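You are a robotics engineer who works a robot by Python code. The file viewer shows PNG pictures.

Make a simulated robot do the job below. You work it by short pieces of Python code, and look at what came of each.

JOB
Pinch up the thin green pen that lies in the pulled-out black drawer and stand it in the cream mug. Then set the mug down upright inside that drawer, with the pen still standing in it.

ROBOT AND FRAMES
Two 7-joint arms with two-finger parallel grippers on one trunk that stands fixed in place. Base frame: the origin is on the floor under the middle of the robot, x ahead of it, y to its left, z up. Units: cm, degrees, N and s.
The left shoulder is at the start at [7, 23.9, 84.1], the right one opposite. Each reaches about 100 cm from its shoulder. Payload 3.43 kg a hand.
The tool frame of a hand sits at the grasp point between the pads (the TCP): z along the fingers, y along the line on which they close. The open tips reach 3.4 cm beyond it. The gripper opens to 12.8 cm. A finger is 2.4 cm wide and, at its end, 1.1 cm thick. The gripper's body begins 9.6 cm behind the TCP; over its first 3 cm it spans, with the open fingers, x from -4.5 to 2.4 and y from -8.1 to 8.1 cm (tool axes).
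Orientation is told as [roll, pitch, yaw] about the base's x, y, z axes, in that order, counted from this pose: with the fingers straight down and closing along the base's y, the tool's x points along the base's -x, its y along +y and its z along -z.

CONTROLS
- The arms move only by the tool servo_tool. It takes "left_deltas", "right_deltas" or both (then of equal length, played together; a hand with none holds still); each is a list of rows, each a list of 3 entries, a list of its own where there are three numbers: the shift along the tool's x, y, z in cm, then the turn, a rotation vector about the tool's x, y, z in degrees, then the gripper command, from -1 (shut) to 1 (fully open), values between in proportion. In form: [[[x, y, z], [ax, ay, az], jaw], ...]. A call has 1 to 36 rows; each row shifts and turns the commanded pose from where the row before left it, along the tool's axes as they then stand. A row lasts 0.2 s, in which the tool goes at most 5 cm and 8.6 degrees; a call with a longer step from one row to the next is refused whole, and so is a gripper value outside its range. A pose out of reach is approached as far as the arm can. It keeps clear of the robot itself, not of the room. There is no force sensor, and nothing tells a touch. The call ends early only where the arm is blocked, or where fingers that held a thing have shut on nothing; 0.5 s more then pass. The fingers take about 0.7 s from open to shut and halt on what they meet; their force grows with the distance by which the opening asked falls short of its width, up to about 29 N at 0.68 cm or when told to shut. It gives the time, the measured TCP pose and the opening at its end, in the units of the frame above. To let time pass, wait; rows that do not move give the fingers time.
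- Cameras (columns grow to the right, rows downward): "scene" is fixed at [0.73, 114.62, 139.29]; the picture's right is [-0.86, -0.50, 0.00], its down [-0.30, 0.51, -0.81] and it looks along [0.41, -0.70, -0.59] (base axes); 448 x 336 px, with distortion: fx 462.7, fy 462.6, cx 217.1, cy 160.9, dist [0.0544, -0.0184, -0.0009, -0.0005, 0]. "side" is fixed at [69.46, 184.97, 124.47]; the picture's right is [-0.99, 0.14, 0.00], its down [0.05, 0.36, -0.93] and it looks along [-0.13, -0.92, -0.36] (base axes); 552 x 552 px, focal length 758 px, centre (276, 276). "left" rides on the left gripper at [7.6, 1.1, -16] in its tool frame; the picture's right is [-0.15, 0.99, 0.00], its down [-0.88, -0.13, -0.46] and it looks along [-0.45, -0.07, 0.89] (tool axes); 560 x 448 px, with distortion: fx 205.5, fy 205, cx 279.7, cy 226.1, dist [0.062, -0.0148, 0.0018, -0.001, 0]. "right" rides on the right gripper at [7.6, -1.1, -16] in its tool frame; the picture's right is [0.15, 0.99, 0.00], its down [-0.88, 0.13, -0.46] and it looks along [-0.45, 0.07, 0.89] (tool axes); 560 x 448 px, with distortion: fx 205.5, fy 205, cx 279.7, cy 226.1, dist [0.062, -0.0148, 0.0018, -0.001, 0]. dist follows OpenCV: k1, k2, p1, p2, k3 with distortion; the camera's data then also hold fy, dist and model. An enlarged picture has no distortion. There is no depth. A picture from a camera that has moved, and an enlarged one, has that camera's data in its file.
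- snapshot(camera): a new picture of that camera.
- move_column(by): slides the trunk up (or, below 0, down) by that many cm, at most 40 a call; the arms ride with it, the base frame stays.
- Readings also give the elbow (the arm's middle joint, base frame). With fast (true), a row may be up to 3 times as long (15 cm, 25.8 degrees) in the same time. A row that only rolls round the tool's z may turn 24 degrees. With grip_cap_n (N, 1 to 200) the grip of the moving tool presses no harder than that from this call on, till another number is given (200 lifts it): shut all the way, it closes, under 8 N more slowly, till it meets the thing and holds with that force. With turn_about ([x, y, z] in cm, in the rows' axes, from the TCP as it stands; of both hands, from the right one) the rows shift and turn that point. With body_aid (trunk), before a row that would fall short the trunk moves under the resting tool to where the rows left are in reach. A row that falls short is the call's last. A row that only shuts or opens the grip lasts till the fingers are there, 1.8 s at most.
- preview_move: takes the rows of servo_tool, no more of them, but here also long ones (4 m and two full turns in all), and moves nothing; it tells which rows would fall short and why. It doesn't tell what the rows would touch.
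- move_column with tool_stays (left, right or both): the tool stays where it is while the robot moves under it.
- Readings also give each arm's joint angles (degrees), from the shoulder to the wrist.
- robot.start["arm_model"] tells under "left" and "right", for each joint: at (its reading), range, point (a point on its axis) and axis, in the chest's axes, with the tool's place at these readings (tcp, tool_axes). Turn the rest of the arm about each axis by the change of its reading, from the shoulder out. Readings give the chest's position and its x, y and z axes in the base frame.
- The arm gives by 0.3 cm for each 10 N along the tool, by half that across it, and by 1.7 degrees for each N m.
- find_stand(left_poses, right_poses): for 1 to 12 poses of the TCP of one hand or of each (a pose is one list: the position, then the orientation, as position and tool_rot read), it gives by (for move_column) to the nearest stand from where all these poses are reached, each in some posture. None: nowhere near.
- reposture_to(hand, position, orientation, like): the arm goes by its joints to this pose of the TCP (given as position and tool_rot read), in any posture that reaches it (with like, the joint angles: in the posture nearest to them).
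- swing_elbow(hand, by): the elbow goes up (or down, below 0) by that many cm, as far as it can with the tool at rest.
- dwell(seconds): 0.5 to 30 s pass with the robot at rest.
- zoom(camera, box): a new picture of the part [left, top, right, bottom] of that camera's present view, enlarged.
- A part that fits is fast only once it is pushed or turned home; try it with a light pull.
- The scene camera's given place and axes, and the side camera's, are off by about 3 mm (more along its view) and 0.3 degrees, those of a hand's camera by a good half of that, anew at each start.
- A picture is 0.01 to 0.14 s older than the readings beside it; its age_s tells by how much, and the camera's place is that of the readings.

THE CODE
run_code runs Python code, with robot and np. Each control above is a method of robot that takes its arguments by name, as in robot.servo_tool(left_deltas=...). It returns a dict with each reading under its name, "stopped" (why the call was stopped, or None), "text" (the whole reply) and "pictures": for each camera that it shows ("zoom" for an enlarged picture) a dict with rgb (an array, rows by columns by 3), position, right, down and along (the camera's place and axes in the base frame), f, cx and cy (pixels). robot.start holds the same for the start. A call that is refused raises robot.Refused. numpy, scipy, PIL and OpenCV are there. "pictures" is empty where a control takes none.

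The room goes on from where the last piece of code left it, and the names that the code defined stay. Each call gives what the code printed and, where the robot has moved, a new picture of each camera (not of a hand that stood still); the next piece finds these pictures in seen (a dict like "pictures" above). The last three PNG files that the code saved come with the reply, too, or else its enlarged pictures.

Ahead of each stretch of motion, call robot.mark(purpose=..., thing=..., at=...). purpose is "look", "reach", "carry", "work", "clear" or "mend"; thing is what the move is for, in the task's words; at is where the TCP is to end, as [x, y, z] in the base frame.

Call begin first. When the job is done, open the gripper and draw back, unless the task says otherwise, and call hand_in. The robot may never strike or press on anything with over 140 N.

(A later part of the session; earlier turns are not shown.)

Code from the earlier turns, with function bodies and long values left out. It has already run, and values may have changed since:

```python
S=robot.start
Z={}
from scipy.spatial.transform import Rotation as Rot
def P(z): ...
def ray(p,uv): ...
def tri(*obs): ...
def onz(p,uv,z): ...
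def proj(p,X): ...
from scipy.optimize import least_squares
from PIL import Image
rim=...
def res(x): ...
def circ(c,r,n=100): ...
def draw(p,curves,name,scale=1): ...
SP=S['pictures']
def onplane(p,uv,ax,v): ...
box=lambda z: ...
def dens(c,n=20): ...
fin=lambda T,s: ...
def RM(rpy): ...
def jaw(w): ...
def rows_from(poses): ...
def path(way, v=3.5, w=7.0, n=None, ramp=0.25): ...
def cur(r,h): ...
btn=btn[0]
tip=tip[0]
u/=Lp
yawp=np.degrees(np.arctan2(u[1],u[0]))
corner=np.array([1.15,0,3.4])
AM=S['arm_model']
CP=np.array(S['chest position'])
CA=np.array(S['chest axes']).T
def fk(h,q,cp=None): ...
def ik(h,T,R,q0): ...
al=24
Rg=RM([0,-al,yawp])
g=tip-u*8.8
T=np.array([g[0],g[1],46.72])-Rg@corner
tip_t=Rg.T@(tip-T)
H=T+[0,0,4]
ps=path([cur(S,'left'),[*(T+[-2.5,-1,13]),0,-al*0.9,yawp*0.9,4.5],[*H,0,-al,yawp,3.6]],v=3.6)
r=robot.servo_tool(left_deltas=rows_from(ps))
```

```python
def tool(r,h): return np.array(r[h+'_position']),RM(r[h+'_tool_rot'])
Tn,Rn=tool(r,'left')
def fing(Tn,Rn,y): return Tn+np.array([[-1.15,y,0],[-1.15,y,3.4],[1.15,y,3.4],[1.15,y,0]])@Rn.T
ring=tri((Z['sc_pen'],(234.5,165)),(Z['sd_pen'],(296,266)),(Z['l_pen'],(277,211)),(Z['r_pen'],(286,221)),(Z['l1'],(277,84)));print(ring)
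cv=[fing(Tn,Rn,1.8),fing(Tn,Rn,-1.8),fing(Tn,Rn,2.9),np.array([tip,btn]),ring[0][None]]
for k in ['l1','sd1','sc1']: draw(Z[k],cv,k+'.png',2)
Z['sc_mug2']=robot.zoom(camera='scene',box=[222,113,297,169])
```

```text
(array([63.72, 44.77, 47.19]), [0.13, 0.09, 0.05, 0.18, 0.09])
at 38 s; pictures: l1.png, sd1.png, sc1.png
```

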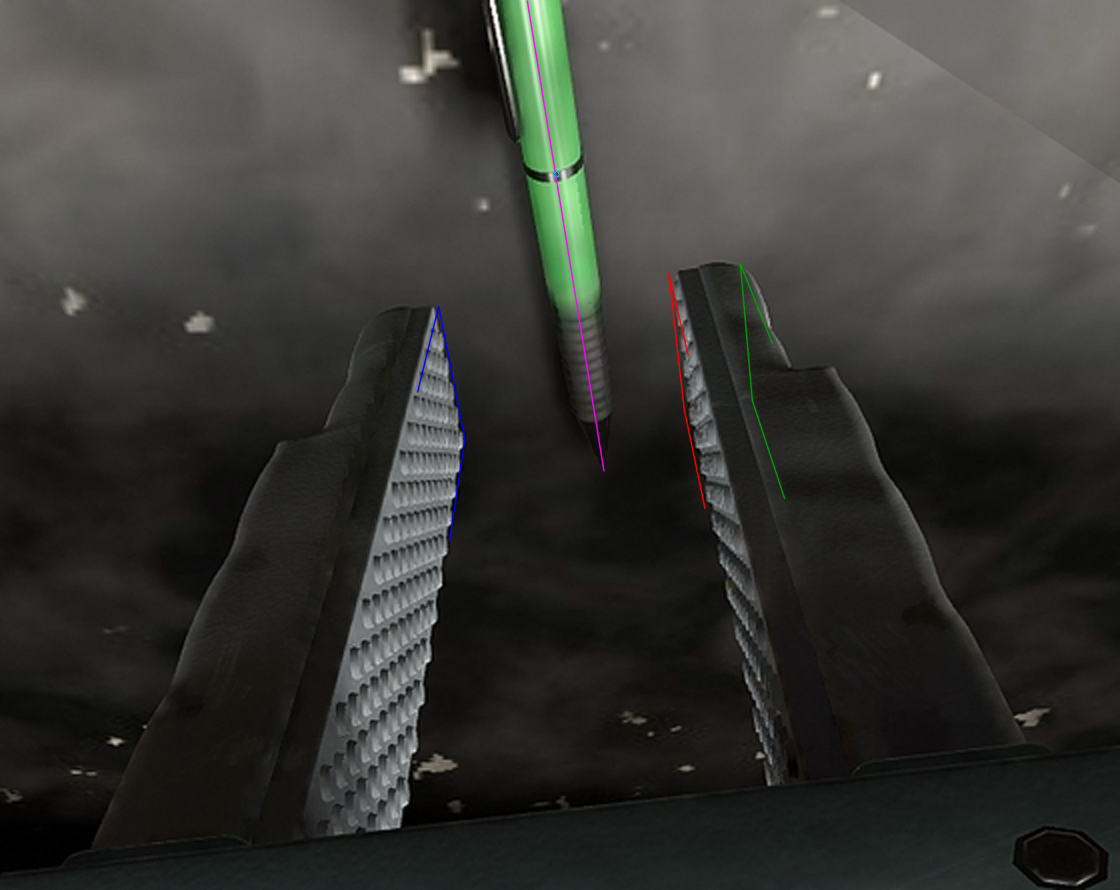

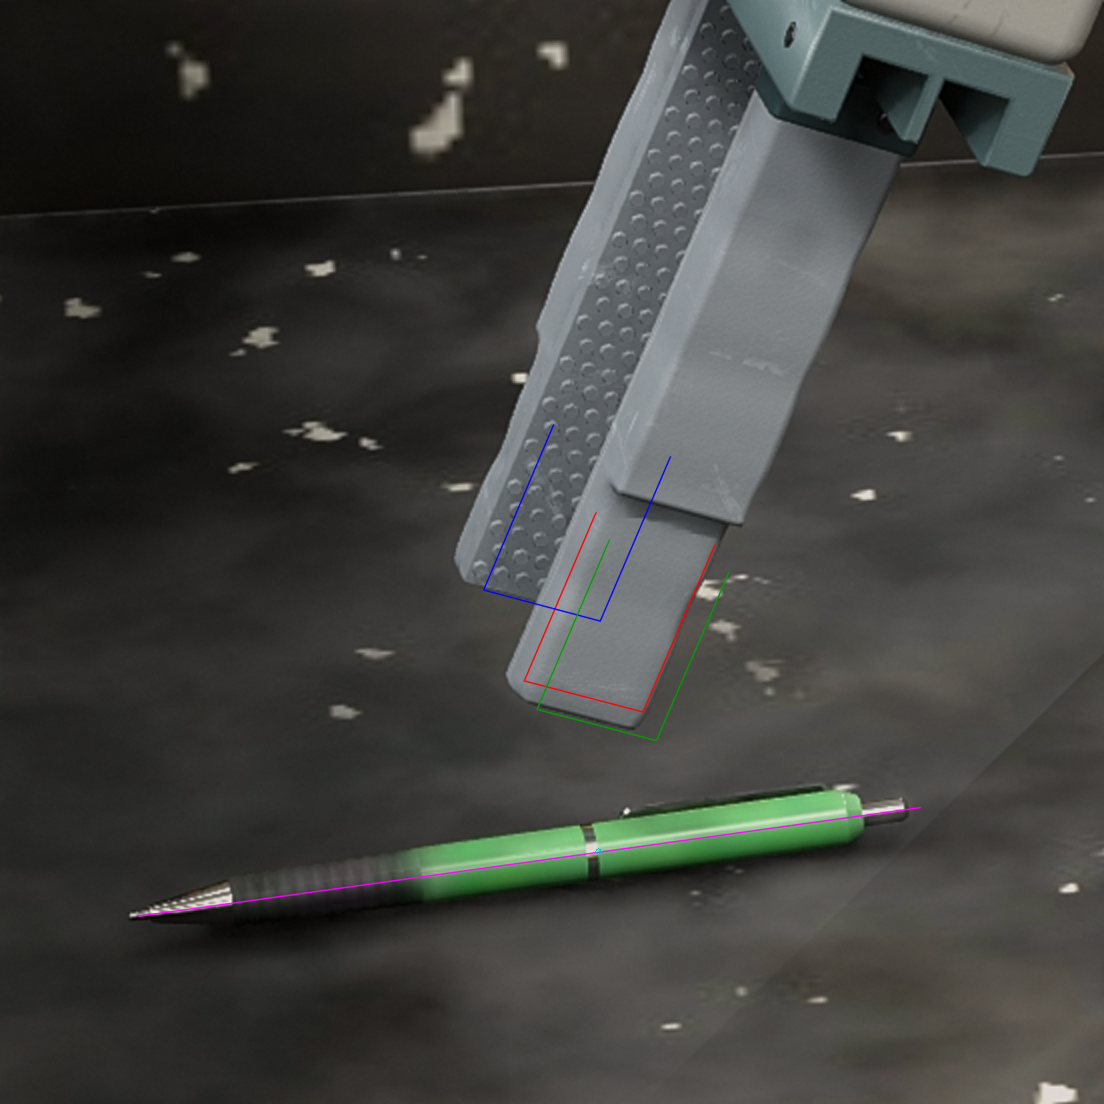

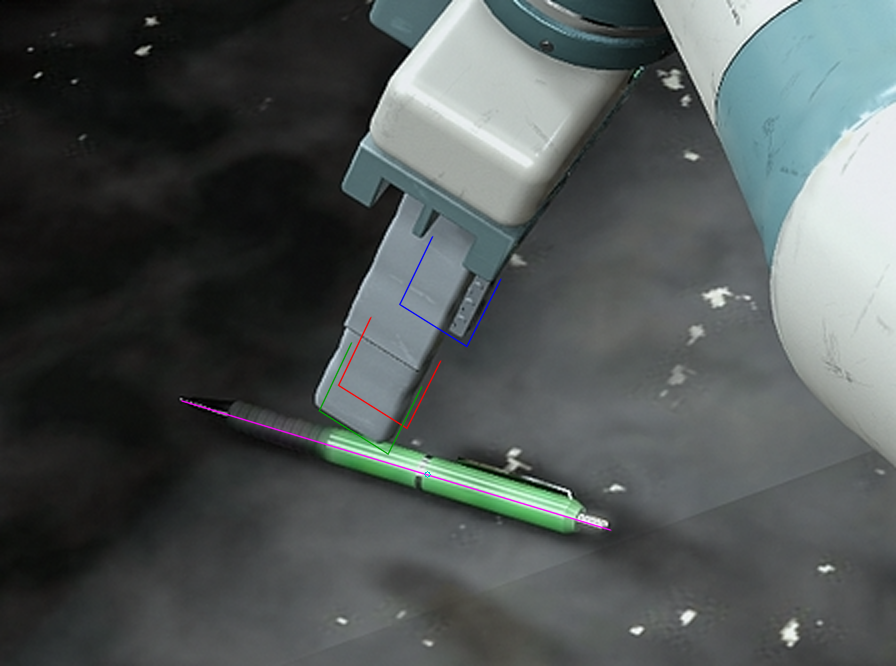

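```python
T2=T+[-0.1,0.05,-0.05]
robot.mark(purpose='reach',thing='thin green pen',at=T2.round(1).tolist())
ps=path([cur(r,'left'),[*T2,0,-al,yawp,3.0]],n=5,ramp=0.4)
r=robot.servo_tool(left_deltas=rows_from(ps));print(r['left_position'],r['left_tool_rot'],r['left_width'],r['stopped'],T2)
if r['stopped'] is None and abs(r['left_position'][2]-T2[2])<0.2:
    r=robot.servo_tool(left_deltas=[[[0,0,0],[0,0,0],-1]],grip_cap_n=15);print(r['text'])
Z['l2']=robot.zoom(camera='left',box=[210,120,350,260])
Z['sd2']=robot.zoom(camera='side',box=[160,320,255,415])
```

```text
[62.73, 44.64, 50.18] [-0.1, -24.0, 8.2] 3.01 None [62.78838926 44.67750187 50.2438017 ]
clock: 41.0
left_position: [62.73, 44.71, 50.4]
left_tool_rot: [-0.3, -24.1, 8.1]
left_width: 0.92
left_joint angles: [77.3, 67.4, -92.4, 107.0, 60.7, -62.9, 55.8]
left_elbow: [25.99, 62.34, 79.92]
right_position: [66.53, 1.91, 82.26]
right_tool_rot: [0.0, 0.2, -0.1]
right_width: 12.78
right_joint angles: [98.7, 3.7, -66.5, 65.0, 87.7, -115.3, 62.6]
right_elbow: [49.13, -23.74, 92.17]
left joints allow a turn about the tool's z of: [240.0, -120.0]
trunk travel left (down, up): [-32.1, 61.9]
chest position: [0.35, 0.09, 84.24]
chest axes: [[1.0, 0.0, -0.0042], [0.0, 1.0, -0.0019], [0.0042, 0.0019, 1.0]]
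at 42 s; pictures: scene, left, side, 038_zoom.png, 039_zoom.png
```

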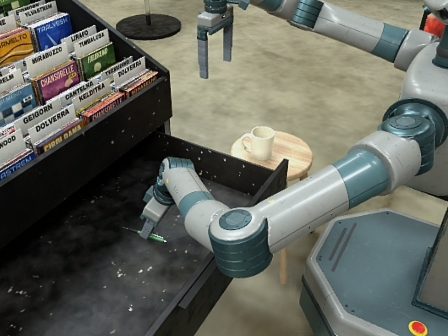

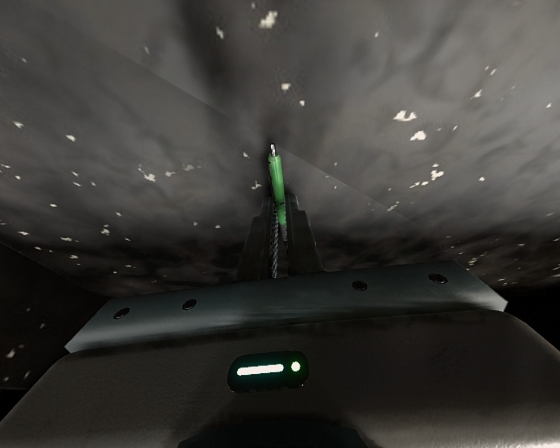

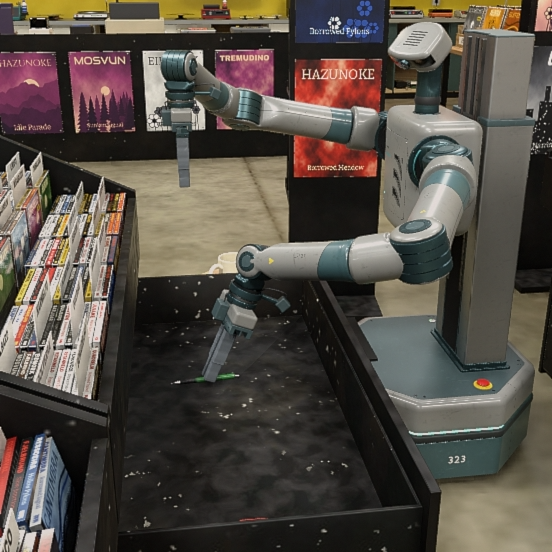

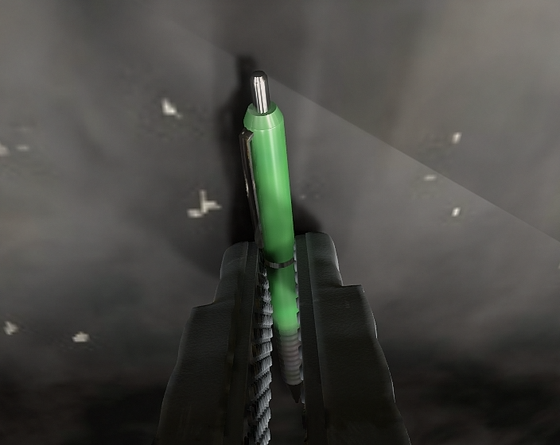

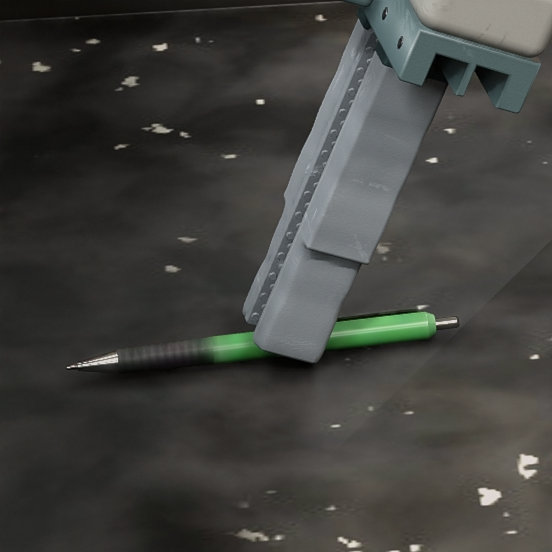

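```python
robot.mark(purpose='carry',thing='thin green pen',at=[62.7,44.7,67.4])
r=robot.move_column(by=17);print(r['text'])
Tn,Rn=tool(r,'left')
def zat(cam,X,w,h=None,pic=None):
    pic=pic or SP[cam];uv=proj(pic,X)[0];h=h or w
    return robot.zoom(camera=cam,box=[int(uv[0]-w/2),int(uv[1]-h/2),int(uv[0]-w/2)+w,int(uv[1]-h/2)+h])
Z['l3']=robot.zoom(camera='left',box=[210,120,350,260])
Z['sd3']=zat('side',Tn+[2,0,-2],95)
Z['sc3']=zat('scene',Tn+[2,0,-2],88,66)
```

```text
clock: 45.8
left_position: [62.9, 44.63, 67.42]
left_tool_rot: [-0.2, -24.0, 8.2]
left_width: 0.92
left_joint angles: [77.3, 67.4, -92.5, 107.1, 60.8, -62.9, 55.8]
left_elbow: [25.96, 62.45, 96.96]
right_position: [66.6, 1.89, 99.29]
right_tool_rot: [0.0, 0.2, -0.1]
right_width: 12.78
right_joint angles: [98.7, 3.8, -66.6, 65.2, 87.8, -115.3, 62.7]
right_elbow: [49.19, -24.08, 108.86]
trunk travel left (down, up): [-49.1, 44.9]
chest position: [0.29, 0.12, 101.08]
chest axes: [[1.0, 0.0, -0.0042], [0.0, 1.0, -0.0019], [0.0042, 0.0019, 1.0]]
at 47 s; pictures: scene, right, left, side, 042_zoom.png, 043_zoom.png, 044_zoom.png
```

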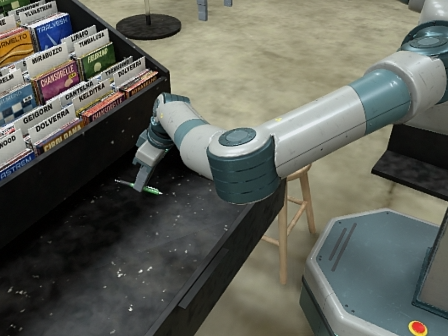

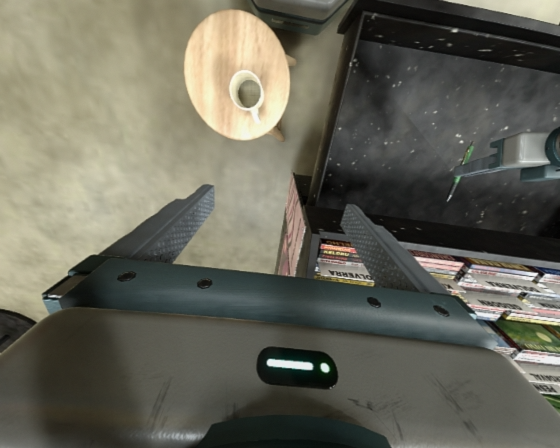

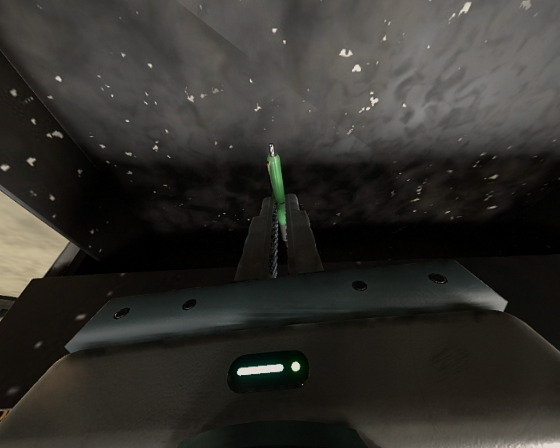

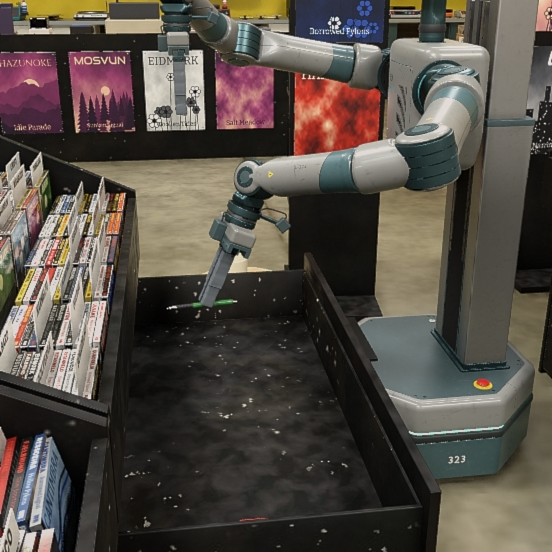

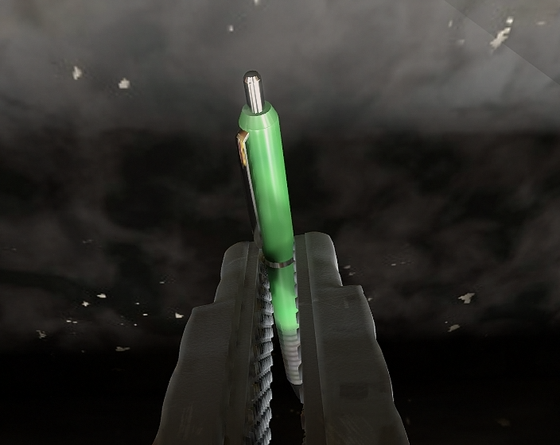

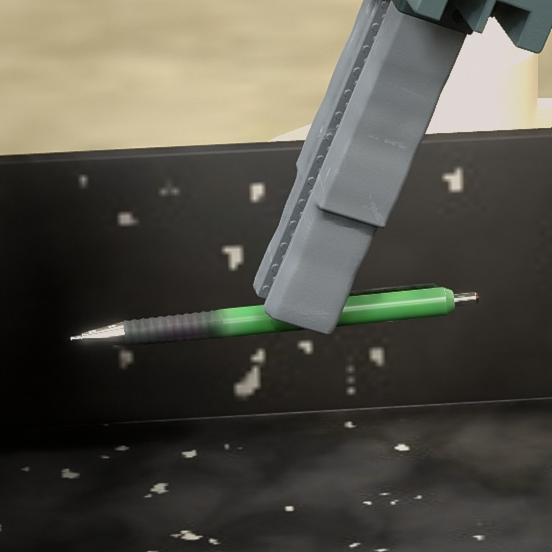

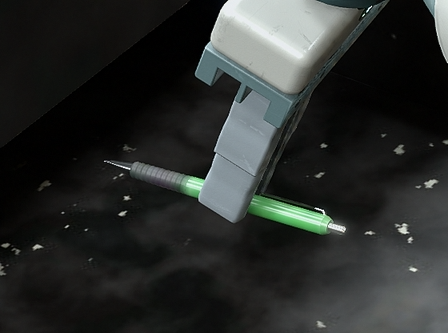

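```python
tp=tri((Z['sd3'],(70,339)),(Z['sc3'],(103,161)),(Z['l3'],(302,402)))
bt=tri((Z['sd3'],(479,297)),(Z['sc3'],(346,230)),(Z['l3'],(251.5,77)))
print(tp,bt)
tip_t=Rn.T@(tp[0]-[0.15,0,0]-Tn);btn_t=Rn.T@(bt[0]-[0.15,0,0]-Tn);print(tip_t,btn_t)
# finger thickness from the hand camera
for uv in [(193,307),(215,304),(360,286),(343,286),(160,420),(397,415),(226,250),(330,235)]:
    o,d=ray(Z['l3'],uv);o=Rn.T@(o-Tn);d=Rn.T@d;print(uv,(o+d*(1.2-o[0])/d[0]).round(2))
def fpts(w):
    Pn=[]
    for z in np.arange(-9.6,3.41,0.1):
        th=1.15 if z>0.15 else 1.5
        for x in np.linspace(-1.25,1.25,5):
            for y in (w/2,w/2+th):
                Pn+= [[x,y,z],[x,-y,z]]
    return np.array(Pn)
MC=np.array([54.3,-8.35]);MZ=54.55
def clear(Tm,Rm,w):
    X=Tm+fpts(w)@Rm.T;rr=np.hypot(*(X[:,:2]-MC).T)
    dr=np.maximum(0,np.abs(rr-3.78)-0.22);dz=np.maximum(0,X[:,2]-MZ)
    return np.hypot(dr,dz).min()
yaw=80;h=np.array([np.cos(np.radians(yaw)),np.sin(np.radians(yaw)),0])
for pit in (36,39,42,45,48):
    Rm=RM([0,pit,yaw]);d=Rm@(btn_t-tip_t)
    out=[]
    for off in (1.5,2,2.5):
        Tm=np.r_[MC,46.6]+h*off-Rm@(tip_t*[1,0,1]);out.append((off,round(clear(Tm,Rm,0.92),2),round(clear(Tm,Rm,1.9),2)))
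    print(pit,'pen tilt',np.degrees(np.arccos(d[2]/np.linalg.norm(d))).round(1),out)
Z['r_mug2']=robot.zoom(camera='right',box=[200,55,294,130])
Image.fromarray(P(Z['r_mug2'])['rgb']).resize((1120,890),Image.BICUBIC).save('a.png')
draw(Z['sc_mug2'],[circ((*MC,MZ),4.0),circ((*MC,45.5),3.8)],'b.png',2)
```

```text
(array([72.01, 45.84, 64.01]), [0.05, 0.03, 0.07]) (array([57.83, 44.11, 64.04]), [0.07, 0.04, 0.09])
[-6.87237064 -0.05661532  6.79272526] [6.16247795 0.23317561 0.95535055]
(193, 307) [ 1.2  -1.97 -0.89]
(215, 304) [ 1.2  -1.41 -0.88]
(360, 286) [ 1.2   2.19 -0.99]
(343, 286) [ 1.2   1.79 -0.85]
(160, 420) [ 1.2  -1.99 -5.85]
(397, 415) [ 1.2  2.2 -6.6]
(226, 250) [ 1.2  -1.43  3.11]
(330, 235) [1.2  1.74 3.13]
36 pen tilt 29.9 [(1.5, np.float64(0.09), np.float64(0.0)), (2, np.float64(0.52), np.float64(0.24)), (2.5, np.float64(0.93), np.float64(0.61))]
39 pen tilt 26.9 [(1.5, np.float64(0.44), np.float64(0.16)), (2, np.float64(0.85), np.float64(0.54)), (2.5, np.float64(0.94), np.float64(0.76))]
42 pen tilt 23.9 [(1.5, np.float64(0.78), np.float64(0.47)), (2, np.float64(0.95), np.float64(0.8)), (2.5, np.float64(0.74), np.float64(0.5))]
45 pen tilt 20.9 [(1.5, np.float64(0.95), np.float64(0.79)), (2, np.float64(0.77), np.float64(0.54)), (2.5, np.float64(0.45), np.float64(0.24))]
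48 pen tilt 17.9 [(1.5, np.float64(0.74), np.float64(0.56)), (2, np.float64(0.47), np.float64(0.27)), (2.5, np.float64(0.16), np.float64(0.0))]
at 51 s; pictures: a.png, b.png
```

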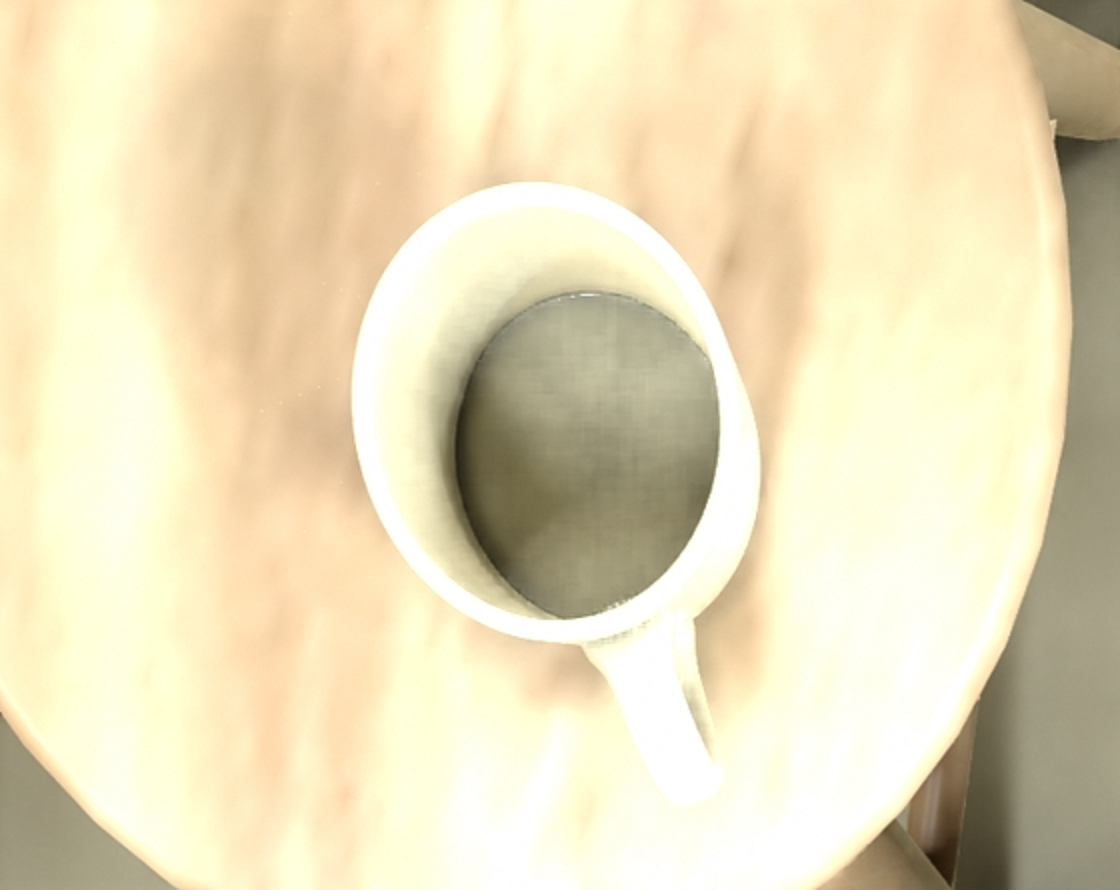

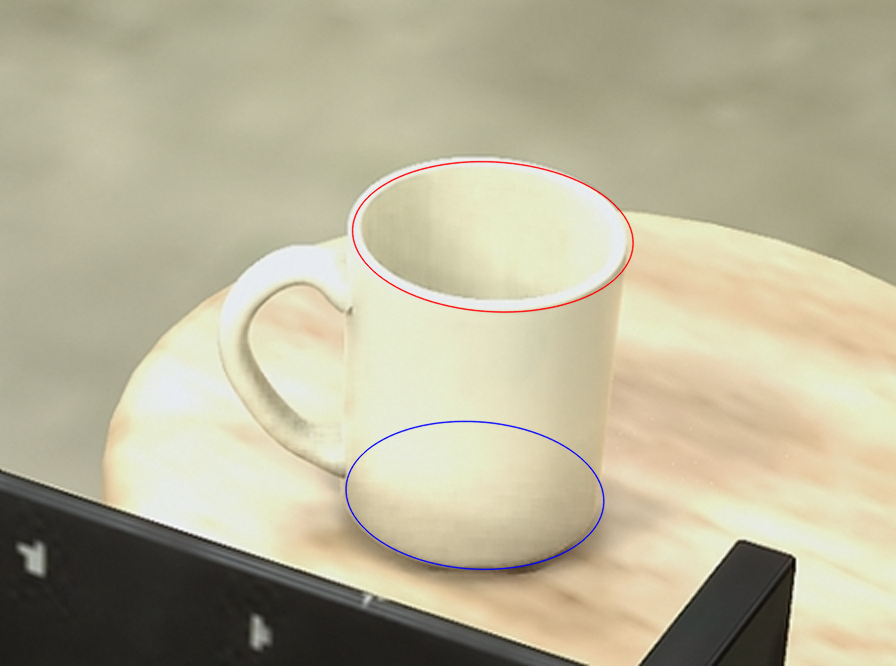

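```python
pit=42;Rm=RM([0,pit,yaw])
Tm=np.r_[MC,46.6]+h*2.0-Rm@tip_t
Hm=Tm+[0,0,10.0]-h*1.0
print(Tm,Hm)
way=[cur(r,'left'),[55,19,71,0,14,55,0],[*(Hm+[0,5,3]),0,38,77,0],[*Hm,0,pit,yaw,0]]
way[0][6]=0
ps=path(way,v=4.0,w=7.5)
q=np.array(r['left_joint angles']);cp=np.array(r['chest position']);Tr=np.array(r['right_position'])
rp=np.array([Tr+[0,y,z] for y in (-7,7) for z in np.linspace(-3.4,10,8)])
for p in ps:
    Rp=RM(p[3:6]);q,e=ik('left',p[:3]-(cp-CP),Rp,q);pts=fk('left',q,cp)[2]
    wr=p[:3]-23.6*Rp[:,2];cam=p[:3]+Rp@[9,1,-17]
    print(p[:6].round(0),'tip',(p[:3]+Rp@tip_t).round(1),'elb',pts[3].round(0),'j7',q[6].round(),np.linalg.norm(rp-wr,axis=1).min().round(1),np.linalg.norm(rp-cam,axis=1).min().round(1))
print(robot.preview_move(left_deltas=rows_from(list(ps)+[[*Tm,0,pit,yaw,0]]))['text'])
```

```text
[54.4939602  -6.92396243 56.24649216] [54.32031202 -7.90877018 66.24649216]
[ 63.  45.  67.  -0. -24.   8.] tip [71.9 45.8 64. ] elb [26. 62. 97.] j7 55.0 37.5 42.8
[ 63.  44.  67.  -0. -24.   9.] tip [71.7 45.7 64. ] elb [26. 62. 97.] j7 56.0 37.2 42.4
[ 62.  44.  68.  -0. -22.  10.] tip [71.2 45.3 64. ] elb [27. 62. 97.] j7 58.0 36.3 41.4
[ 62.  43.  68.  -0. -20.  13.] tip [70.4 44.5 64.1] elb [28. 61. 97.] j7 62.0 34.9 39.7
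[ 61.  41.  68.  -0. -18.  17.] tip [69.3 43.4 64.1] elb [29. 61. 97.] j7 67.0 32.9 37.4
[ 60.  39.  69.  -0. -14.  22.] tip [67.7 41.7 64.1] elb [30. 60. 97.] j7 73.0 30.5 34.5
[ 59.  36.  70.  -0. -10.  28.] tip [65.9 39.6 64. ] elb [32. 58. 97.] j7 81.0 27.8 31.3
[58. 33. 70. -0. -5. 33.] tip [64.1 37.  63.9] elb [34. 57. 97.] j7 88.0 25.4 28.2
[57. 30. 70. -0. -1. 39.] tip [62.3 34.2 63.7] elb [35. 56. 97.] j7 95.0 23.2 25.3
[56. 27. 71. -0.  4. 44.] tip [60.6 31.  63.5] elb [37. 55. 96.] j7 102.0 21.1 22.6
[55. 23. 71. -0.  9. 49.] tip [59.2 27.3 63.2] elb [38. 53. 96.] j7 109.0 19.1 20.1
[55. 19. 71. -0. 14. 55.] tip [58.  23.4 62.8] elb [39. 52. 95.] j7 115.0 17.2 17.8
[55. 15. 71.  0. 18. 59.] tip [57.1 19.2 62.3] elb [40. 50. 94.] j7 120.0 15.4 16.1
[55. 12. 71.  0. 23. 64.] tip [56.3 14.9 61.9] elb [41. 49. 93.] j7 126.0 13.9 14.9
[55.  8. 71.  0. 27. 68.] tip [55.7 10.6 61.4] elb [42. 47. 92.] j7 130.0 12.7 14.5
[54.  4. 70.  0. 31. 71.] tip [55.2  6.2 60.8] elb [42. 45. 90.] j7 135.0 12.0 14.7
[54.  0. 70.  0. 35. 75.] tip [54.9  1.9 60.2] elb [43. 44. 89.] j7 139.0 11.9 15.7
[54. -3. 69.  0. 38. 77.] tip [54.6 -1.8 59.6] elb [43. 42. 87.] j7 142.0 12.3 15.7
[54. -5. 68.  0. 40. 79.] tip [54.6 -4.4 58.6] elb [44. 41. 86.] j7 144.0 13.4 15.8
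[54. -7. 67.  0. 41. 79.] tip [54.5 -6.1 57.5] elb [44. 40. 85.] j7 144.0 14.5 16.3
[54. -8. 66.  0. 42. 80.] tip [54.5 -7.  56.8] elb [44. 39. 85.] j7 145.0 15.2 16.6
[54. -8. 66.  0. 42. 80.] tip [54.5 -7.4 56.6] elb [44. 39. 84.] j7 145.0 15.5 16.7
every row is in reach
at 55 s; pictures: scene, side
```

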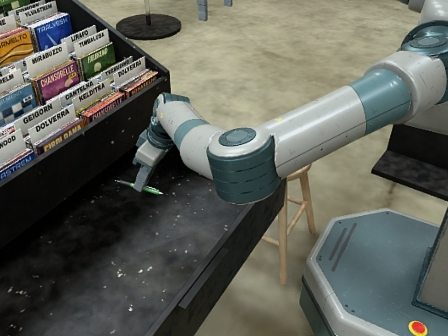

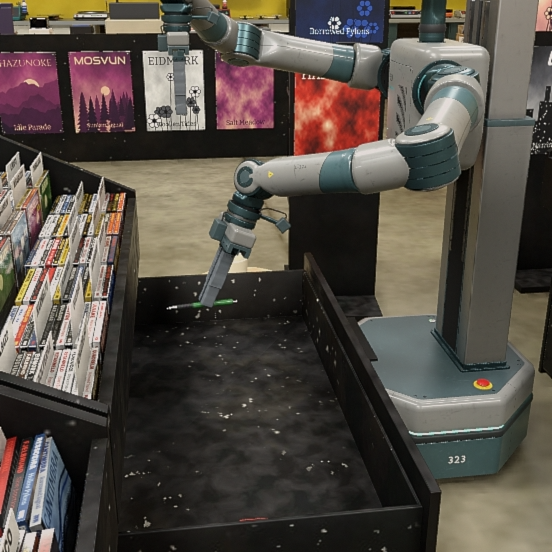

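```python
robot.mark(purpose='carry',thing='thin green pen',at=Tm.round(1).tolist())
r=robot.servo_tool(left_deltas=rows_from(ps));print(r['text'])
Tn,Rn=tool(r,'left')
Z['l4']=robot.zoom(camera='left',box=[210,160,360,280])
Z['r4']=robot.zoom(camera='right',box=[200,55,294,130])
Z['sc4']=robot.zoom(camera='scene',box=[210,85,310,160])
```

```text
clock: 60.5
left_position: [54.47, -7.95, 65.94]
left_tool_rot: [0.3, 41.7, 80.3]
left_width: 0.87
left_joint angles: [64.7, 24.3, -81.1, 98.7, 88.9, -55.2, 145.8]
left_elbow: [43.75, 38.71, 84.2]
right_position: [66.61, 1.84, 99.32]
right_tool_rot: [0.0, 0.2, -0.1]
right_width: 12.78
right_joint angles: [98.8, 3.7, -66.6, 65.2, 87.9, -115.4, 62.8]
right_elbow: [49.05, -23.83, 108.88]
left joints allow a turn about the tool's z of: [310.0, -20.0]
trunk travel left (down, up): [-49.1, 44.9]
chest position: [0.49, 0.11, 101.06]
chest axes: [[1.0, 0.0, -0.0048], [0.0, 1.0, -0.0005], [0.0048, 0.0005, 1.0]]
at 62 s; pictures: scene, left, side, 050_zoom.png, 051_zoom.png, 052_zoom.png
```

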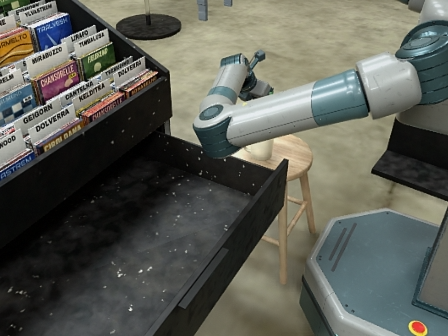

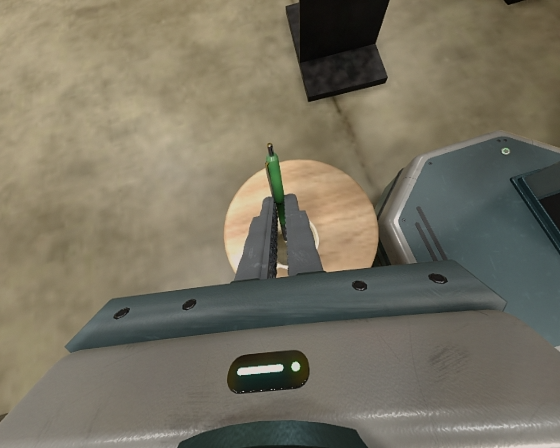

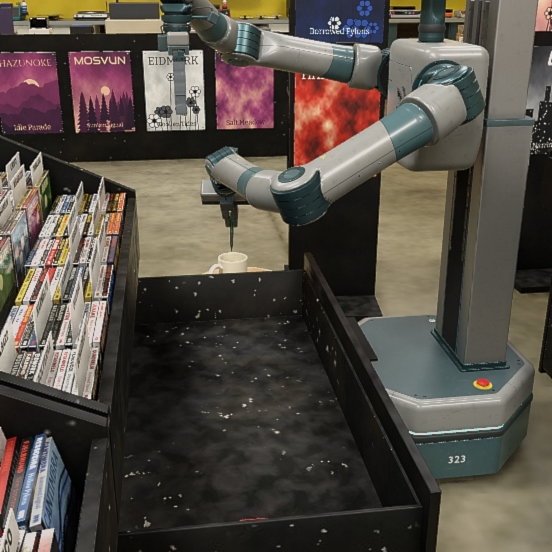

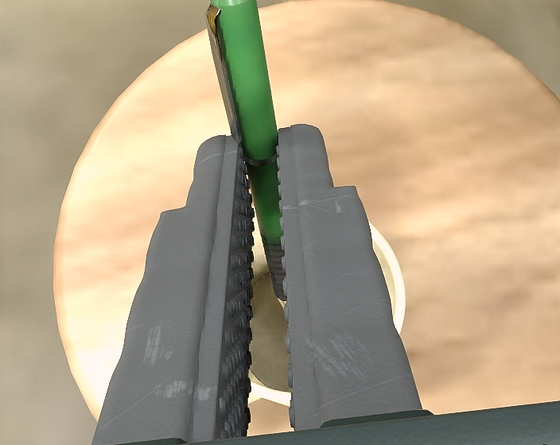

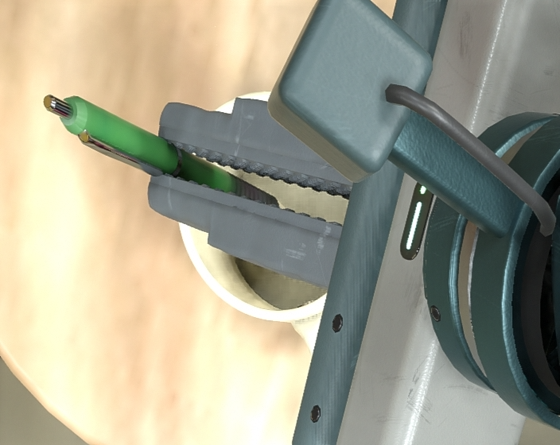

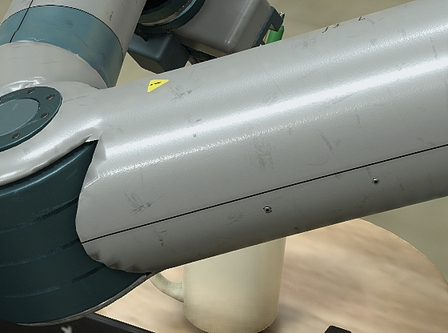

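```python
Z['sd4']=robot.zoom(camera='side',box=[185,195,277,287])
cv=[circ((*MC,MZ),4.0),fing(Tn,Rn,1.6),fing(Tn,Rn,-1.6),np.array([Tn+Rn@tip_t,Tn+Rn@btn_t]),circ((*MC,46.1),3.4)]
for k in ['l4','r4','sd4']: draw(Z[k],cv,k+'.png',2)
```

```text
at 66 s; pictures: l4.png, r4.png, sd4.png
```

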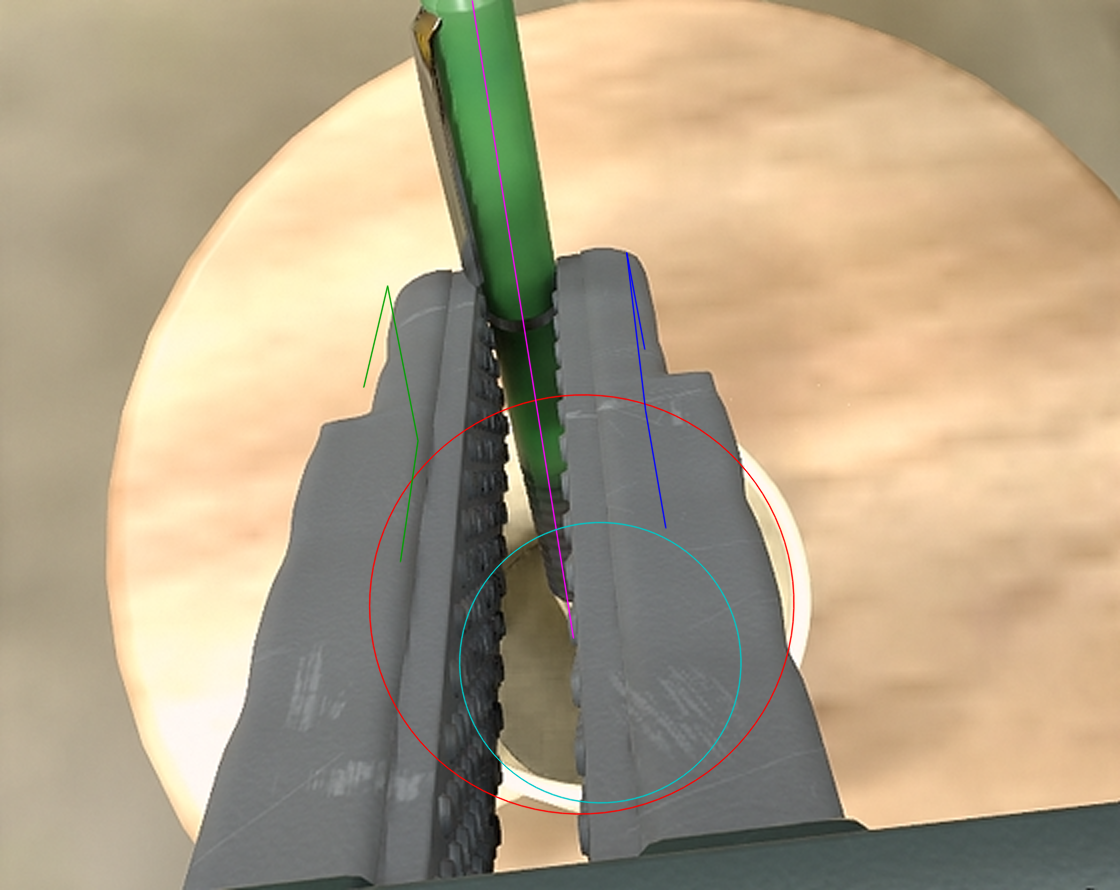

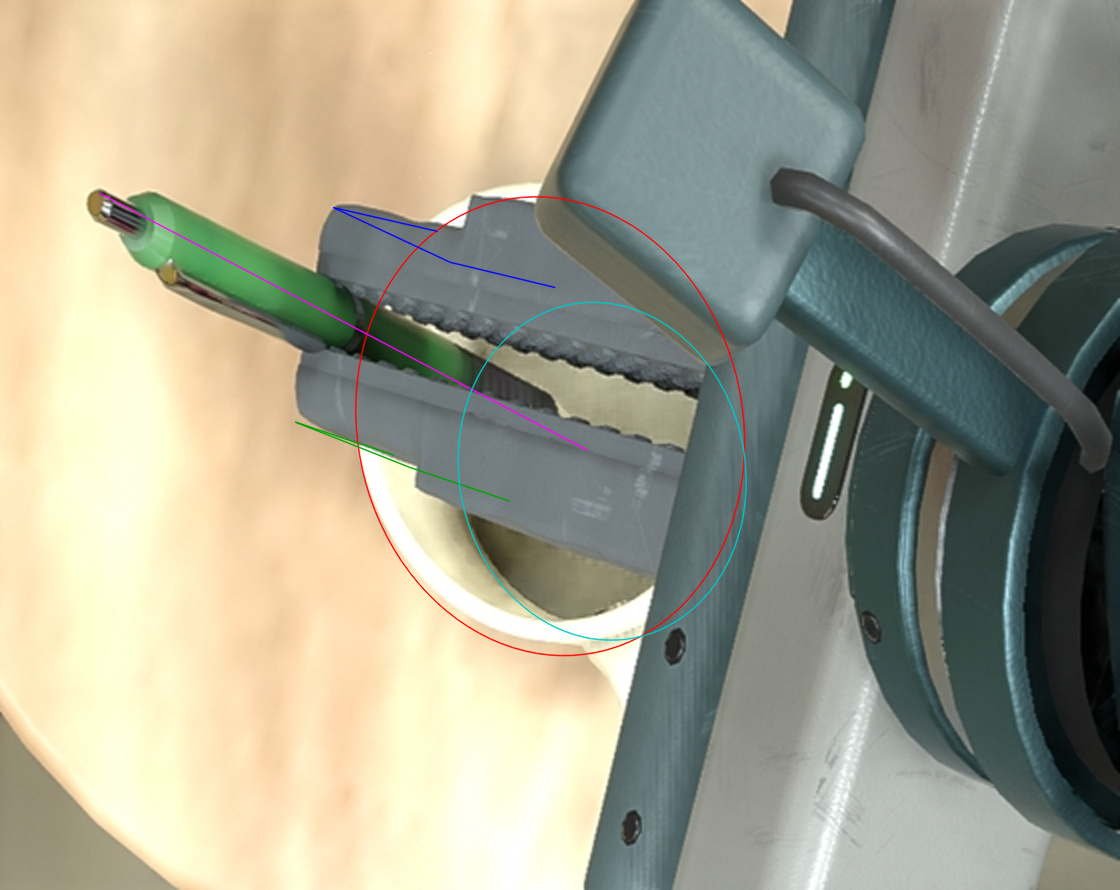

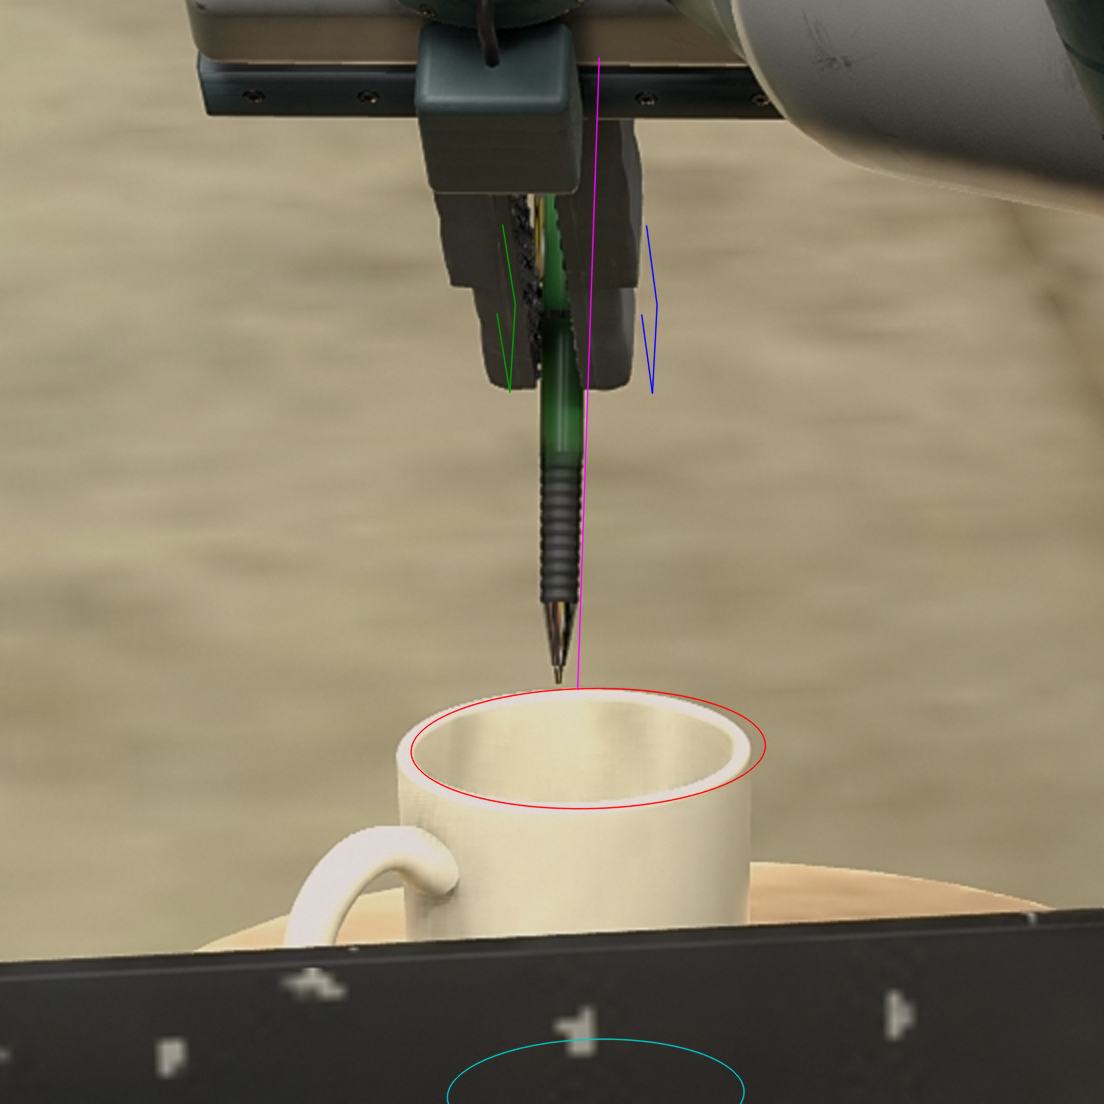

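```python
sn=robot.snapshot(camera='left');print(sn.keys(),sn['text'][:600])
print(r['pictures']['left']['position'],sn['pictures']['left']['position'])
bot={'r_mug':[(226.5,205),(290,125),(240,152),(335,135),(243,265)],'r_mug2':[(228,222),(294,146),(245,172),(337,161),(246,280)]}
rimr={'r_mug':rim['r_mug'],'r_mug2':[(176,200),(265,91),(280,321),(205,122),(208,287),(330,118)]}
def fitc(D,x0):
    def res(x): return [np.hypot(*(onz(Z[k],uv,x[2])[:2]-x[:2]))-x[3] for k,p in D.items() for uv in p]
    s=least_squares(res,x0);return s.x.round(2),np.abs(s.fun).max().round(2)
print(fitc(bot,[54,-8,46,3]),fitc(rimr,[54,-8,54,4]))
```

```text
dict_keys(['stopped', 'text', 'taken', 'pictures']) taken
Traceback (most recent call last):
  File "code17", line 3, in <module>
    print(r['pictures']['left']['position'],sn['pictures']['left']['position'])
          ~~~~~~~~~~~~~^^^^^^^^
KeyError: 'left'
at 69 s; pictures: none, as the robot has not moved
```

```python
print(r['pictures'].keys(),sn['pictures'].keys())
print(Tn+Rn@[7.6,1.1,-16],Hm+Rm@[7.6,1.1,-16],P(Z['l4'])['position'])
T0,R00=tool(S,'left');off=R00.T@(SP['left']['position']-T0);print(off,Tn+Rn@off,Hm+Rm@off)
bot={'r_mug':[(226.5,205),(290,125),(240,152),(335,135),(243,265)],'r_mug2':[(228,222),(294,146),(245,172),(337,161),(246,280)]}
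rimr={'r_mug':rim['r_mug'],'r_mug2':[(176,200),(265,91),(280,321),(205,122),(208,287),(330,118)]}
def fitc(D,x0):
    def res(x): return [np.hypot(*(onz(Z[k],uv,x[2])[:2]-x[:2]))-x[3] for k,p in D.items() for uv in p]
    s=least_squares(res,x0);return s.x.round(2),np.abs(s.fun).max().round(2)
print(fitc(bot,[54,-8,46,3]),fitc(rimr,[54,-8,54,4]))
```

```text
dict_keys([]) dict_keys(['left'])
[54.30620315 -2.87695399 82.94609816] [54.1153688  -2.73641341 83.22220198] [54.2  -2.96 82.96]
[  7.46   0.96 -16.01] [54.4629021  -2.79143962 82.85988488] [54.27247023 -2.65167484 83.13595514]
(array([54.03, -8.28, 46.15,  3.36]), np.float64(0.09)) (array([54.06, -8.29, 54.4 ,  4.03]), np.float64(0.11))
at 69 s; pictures: none, as the robot has not moved
```

```python
MC=np.array([54.12,-8.33]);MZ=54.48
Tm=np.r_[MC,46.5]+h*2.0-Rm@(tip_t*[1,0,1])
robot.mark(purpose='carry',thing='thin green pen',at=Tm.round(1).tolist())
ps=path([[54.35,-7.97,66.1,0,pit,yaw,0],[*Tm,0,pit,yaw,0]],n=9,ramp=0.4)
r=robot.servo_tool(left_deltas=rows_from(ps));print(Tm,r['text'])
Tn,Rn=tool(r,'left')
Z['l5']=robot.zoom(camera='left',box=[200,135,370,275])
Z['r5']=robot.zoom(camera='right',box=[200,55,294,130])
Z['sd5']=robot.zoom(camera='side',box=[185,195,277,287])
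```

```text
[54.3697154  -6.91379357 56.14649216] clock: 71.8
left_position: [54.41, -6.82, 56.02]
left_tool_rot: [0.3, 41.7, 80.3]
left_width: 0.87
left_joint angles: [56.4, 23.5, -82.4, 90.6, 87.1, -51.0, 135.5]
left_elbow: [41.25, 38.36, 78.93]
right_position: [66.6, 1.85, 99.33]
right_tool_rot: [0.0, 0.2, -0.1]
right_width: 12.78
right_joint angles: [98.8, 3.7, -66.6, 65.2, 87.9, -115.4, 62.8]
right_elbow: [49.05, -23.83, 108.88]
left joints allow a turn about the tool's z of: [300.0, -30.0]
trunk travel left (down, up): [-49.1, 44.9]
chest position: [0.48, 0.12, 101.06]
chest axes: [[1.0, 0.0, -0.0047], [0.0, 1.0, -0.0006], [0.0047, 0.0006, 1.0]]
at 73 s; pictures: scene, left, side, 057_zoom.png, 058_zoom.png, 059_zoom.png
```

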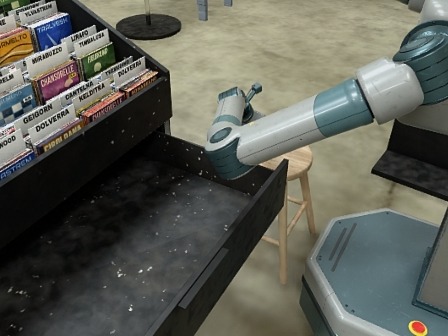

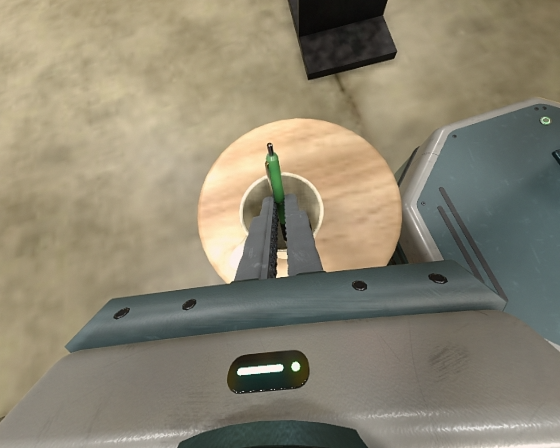

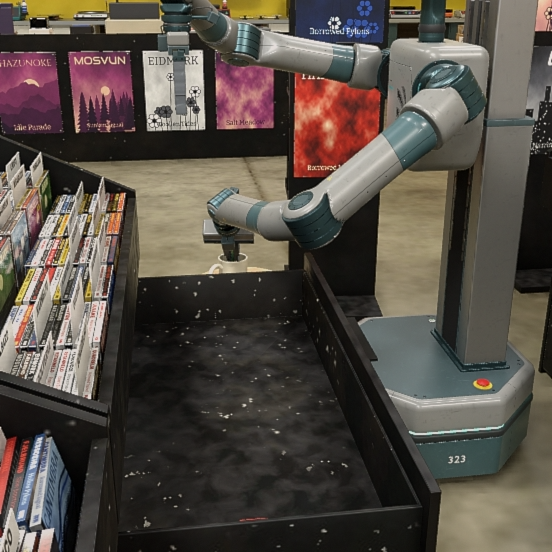

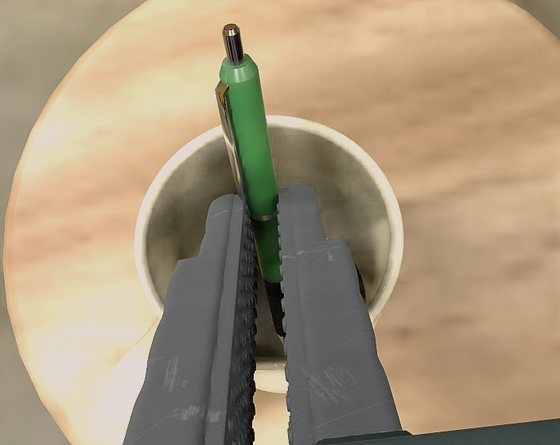

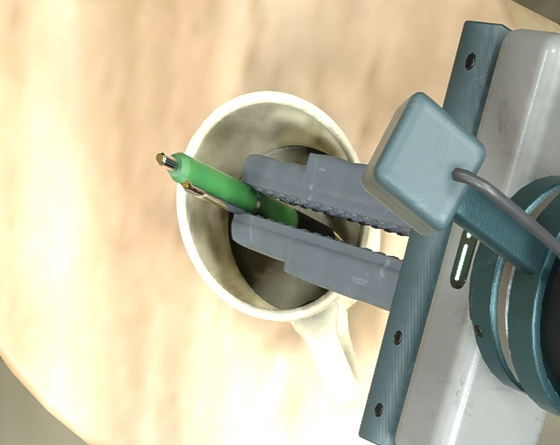

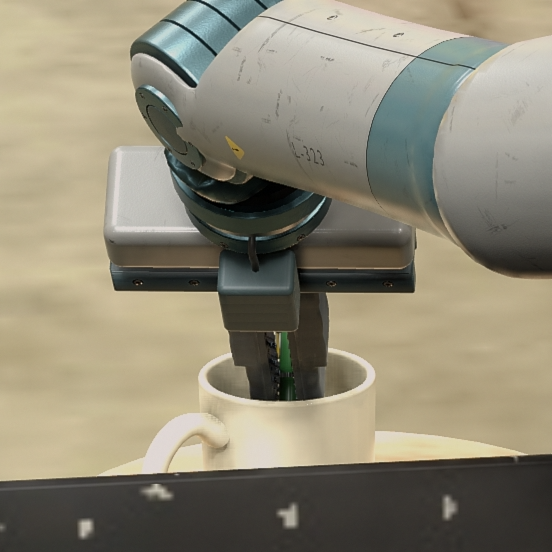

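```python
robot.mark(purpose='clear',thing='thin green pen',at=Tm.round(1).tolist())
r=robot.servo_tool(left_deltas=[[[0,0,0],[0,0,0],jaw(2.0)]]);print(r['left_position'],r['left_width'],r['stopped'])
Z['l6']=robot.zoom(camera='left',box=[200,125,370,265])
Z['r6']=robot.zoom(camera='right',box=[200,55,294,130])
```

```text
[54.37, -6.86, 56.02] 1.96 None
at 76 s; pictures: scene, left, side, 062_zoom.png, 063_zoom.png
```

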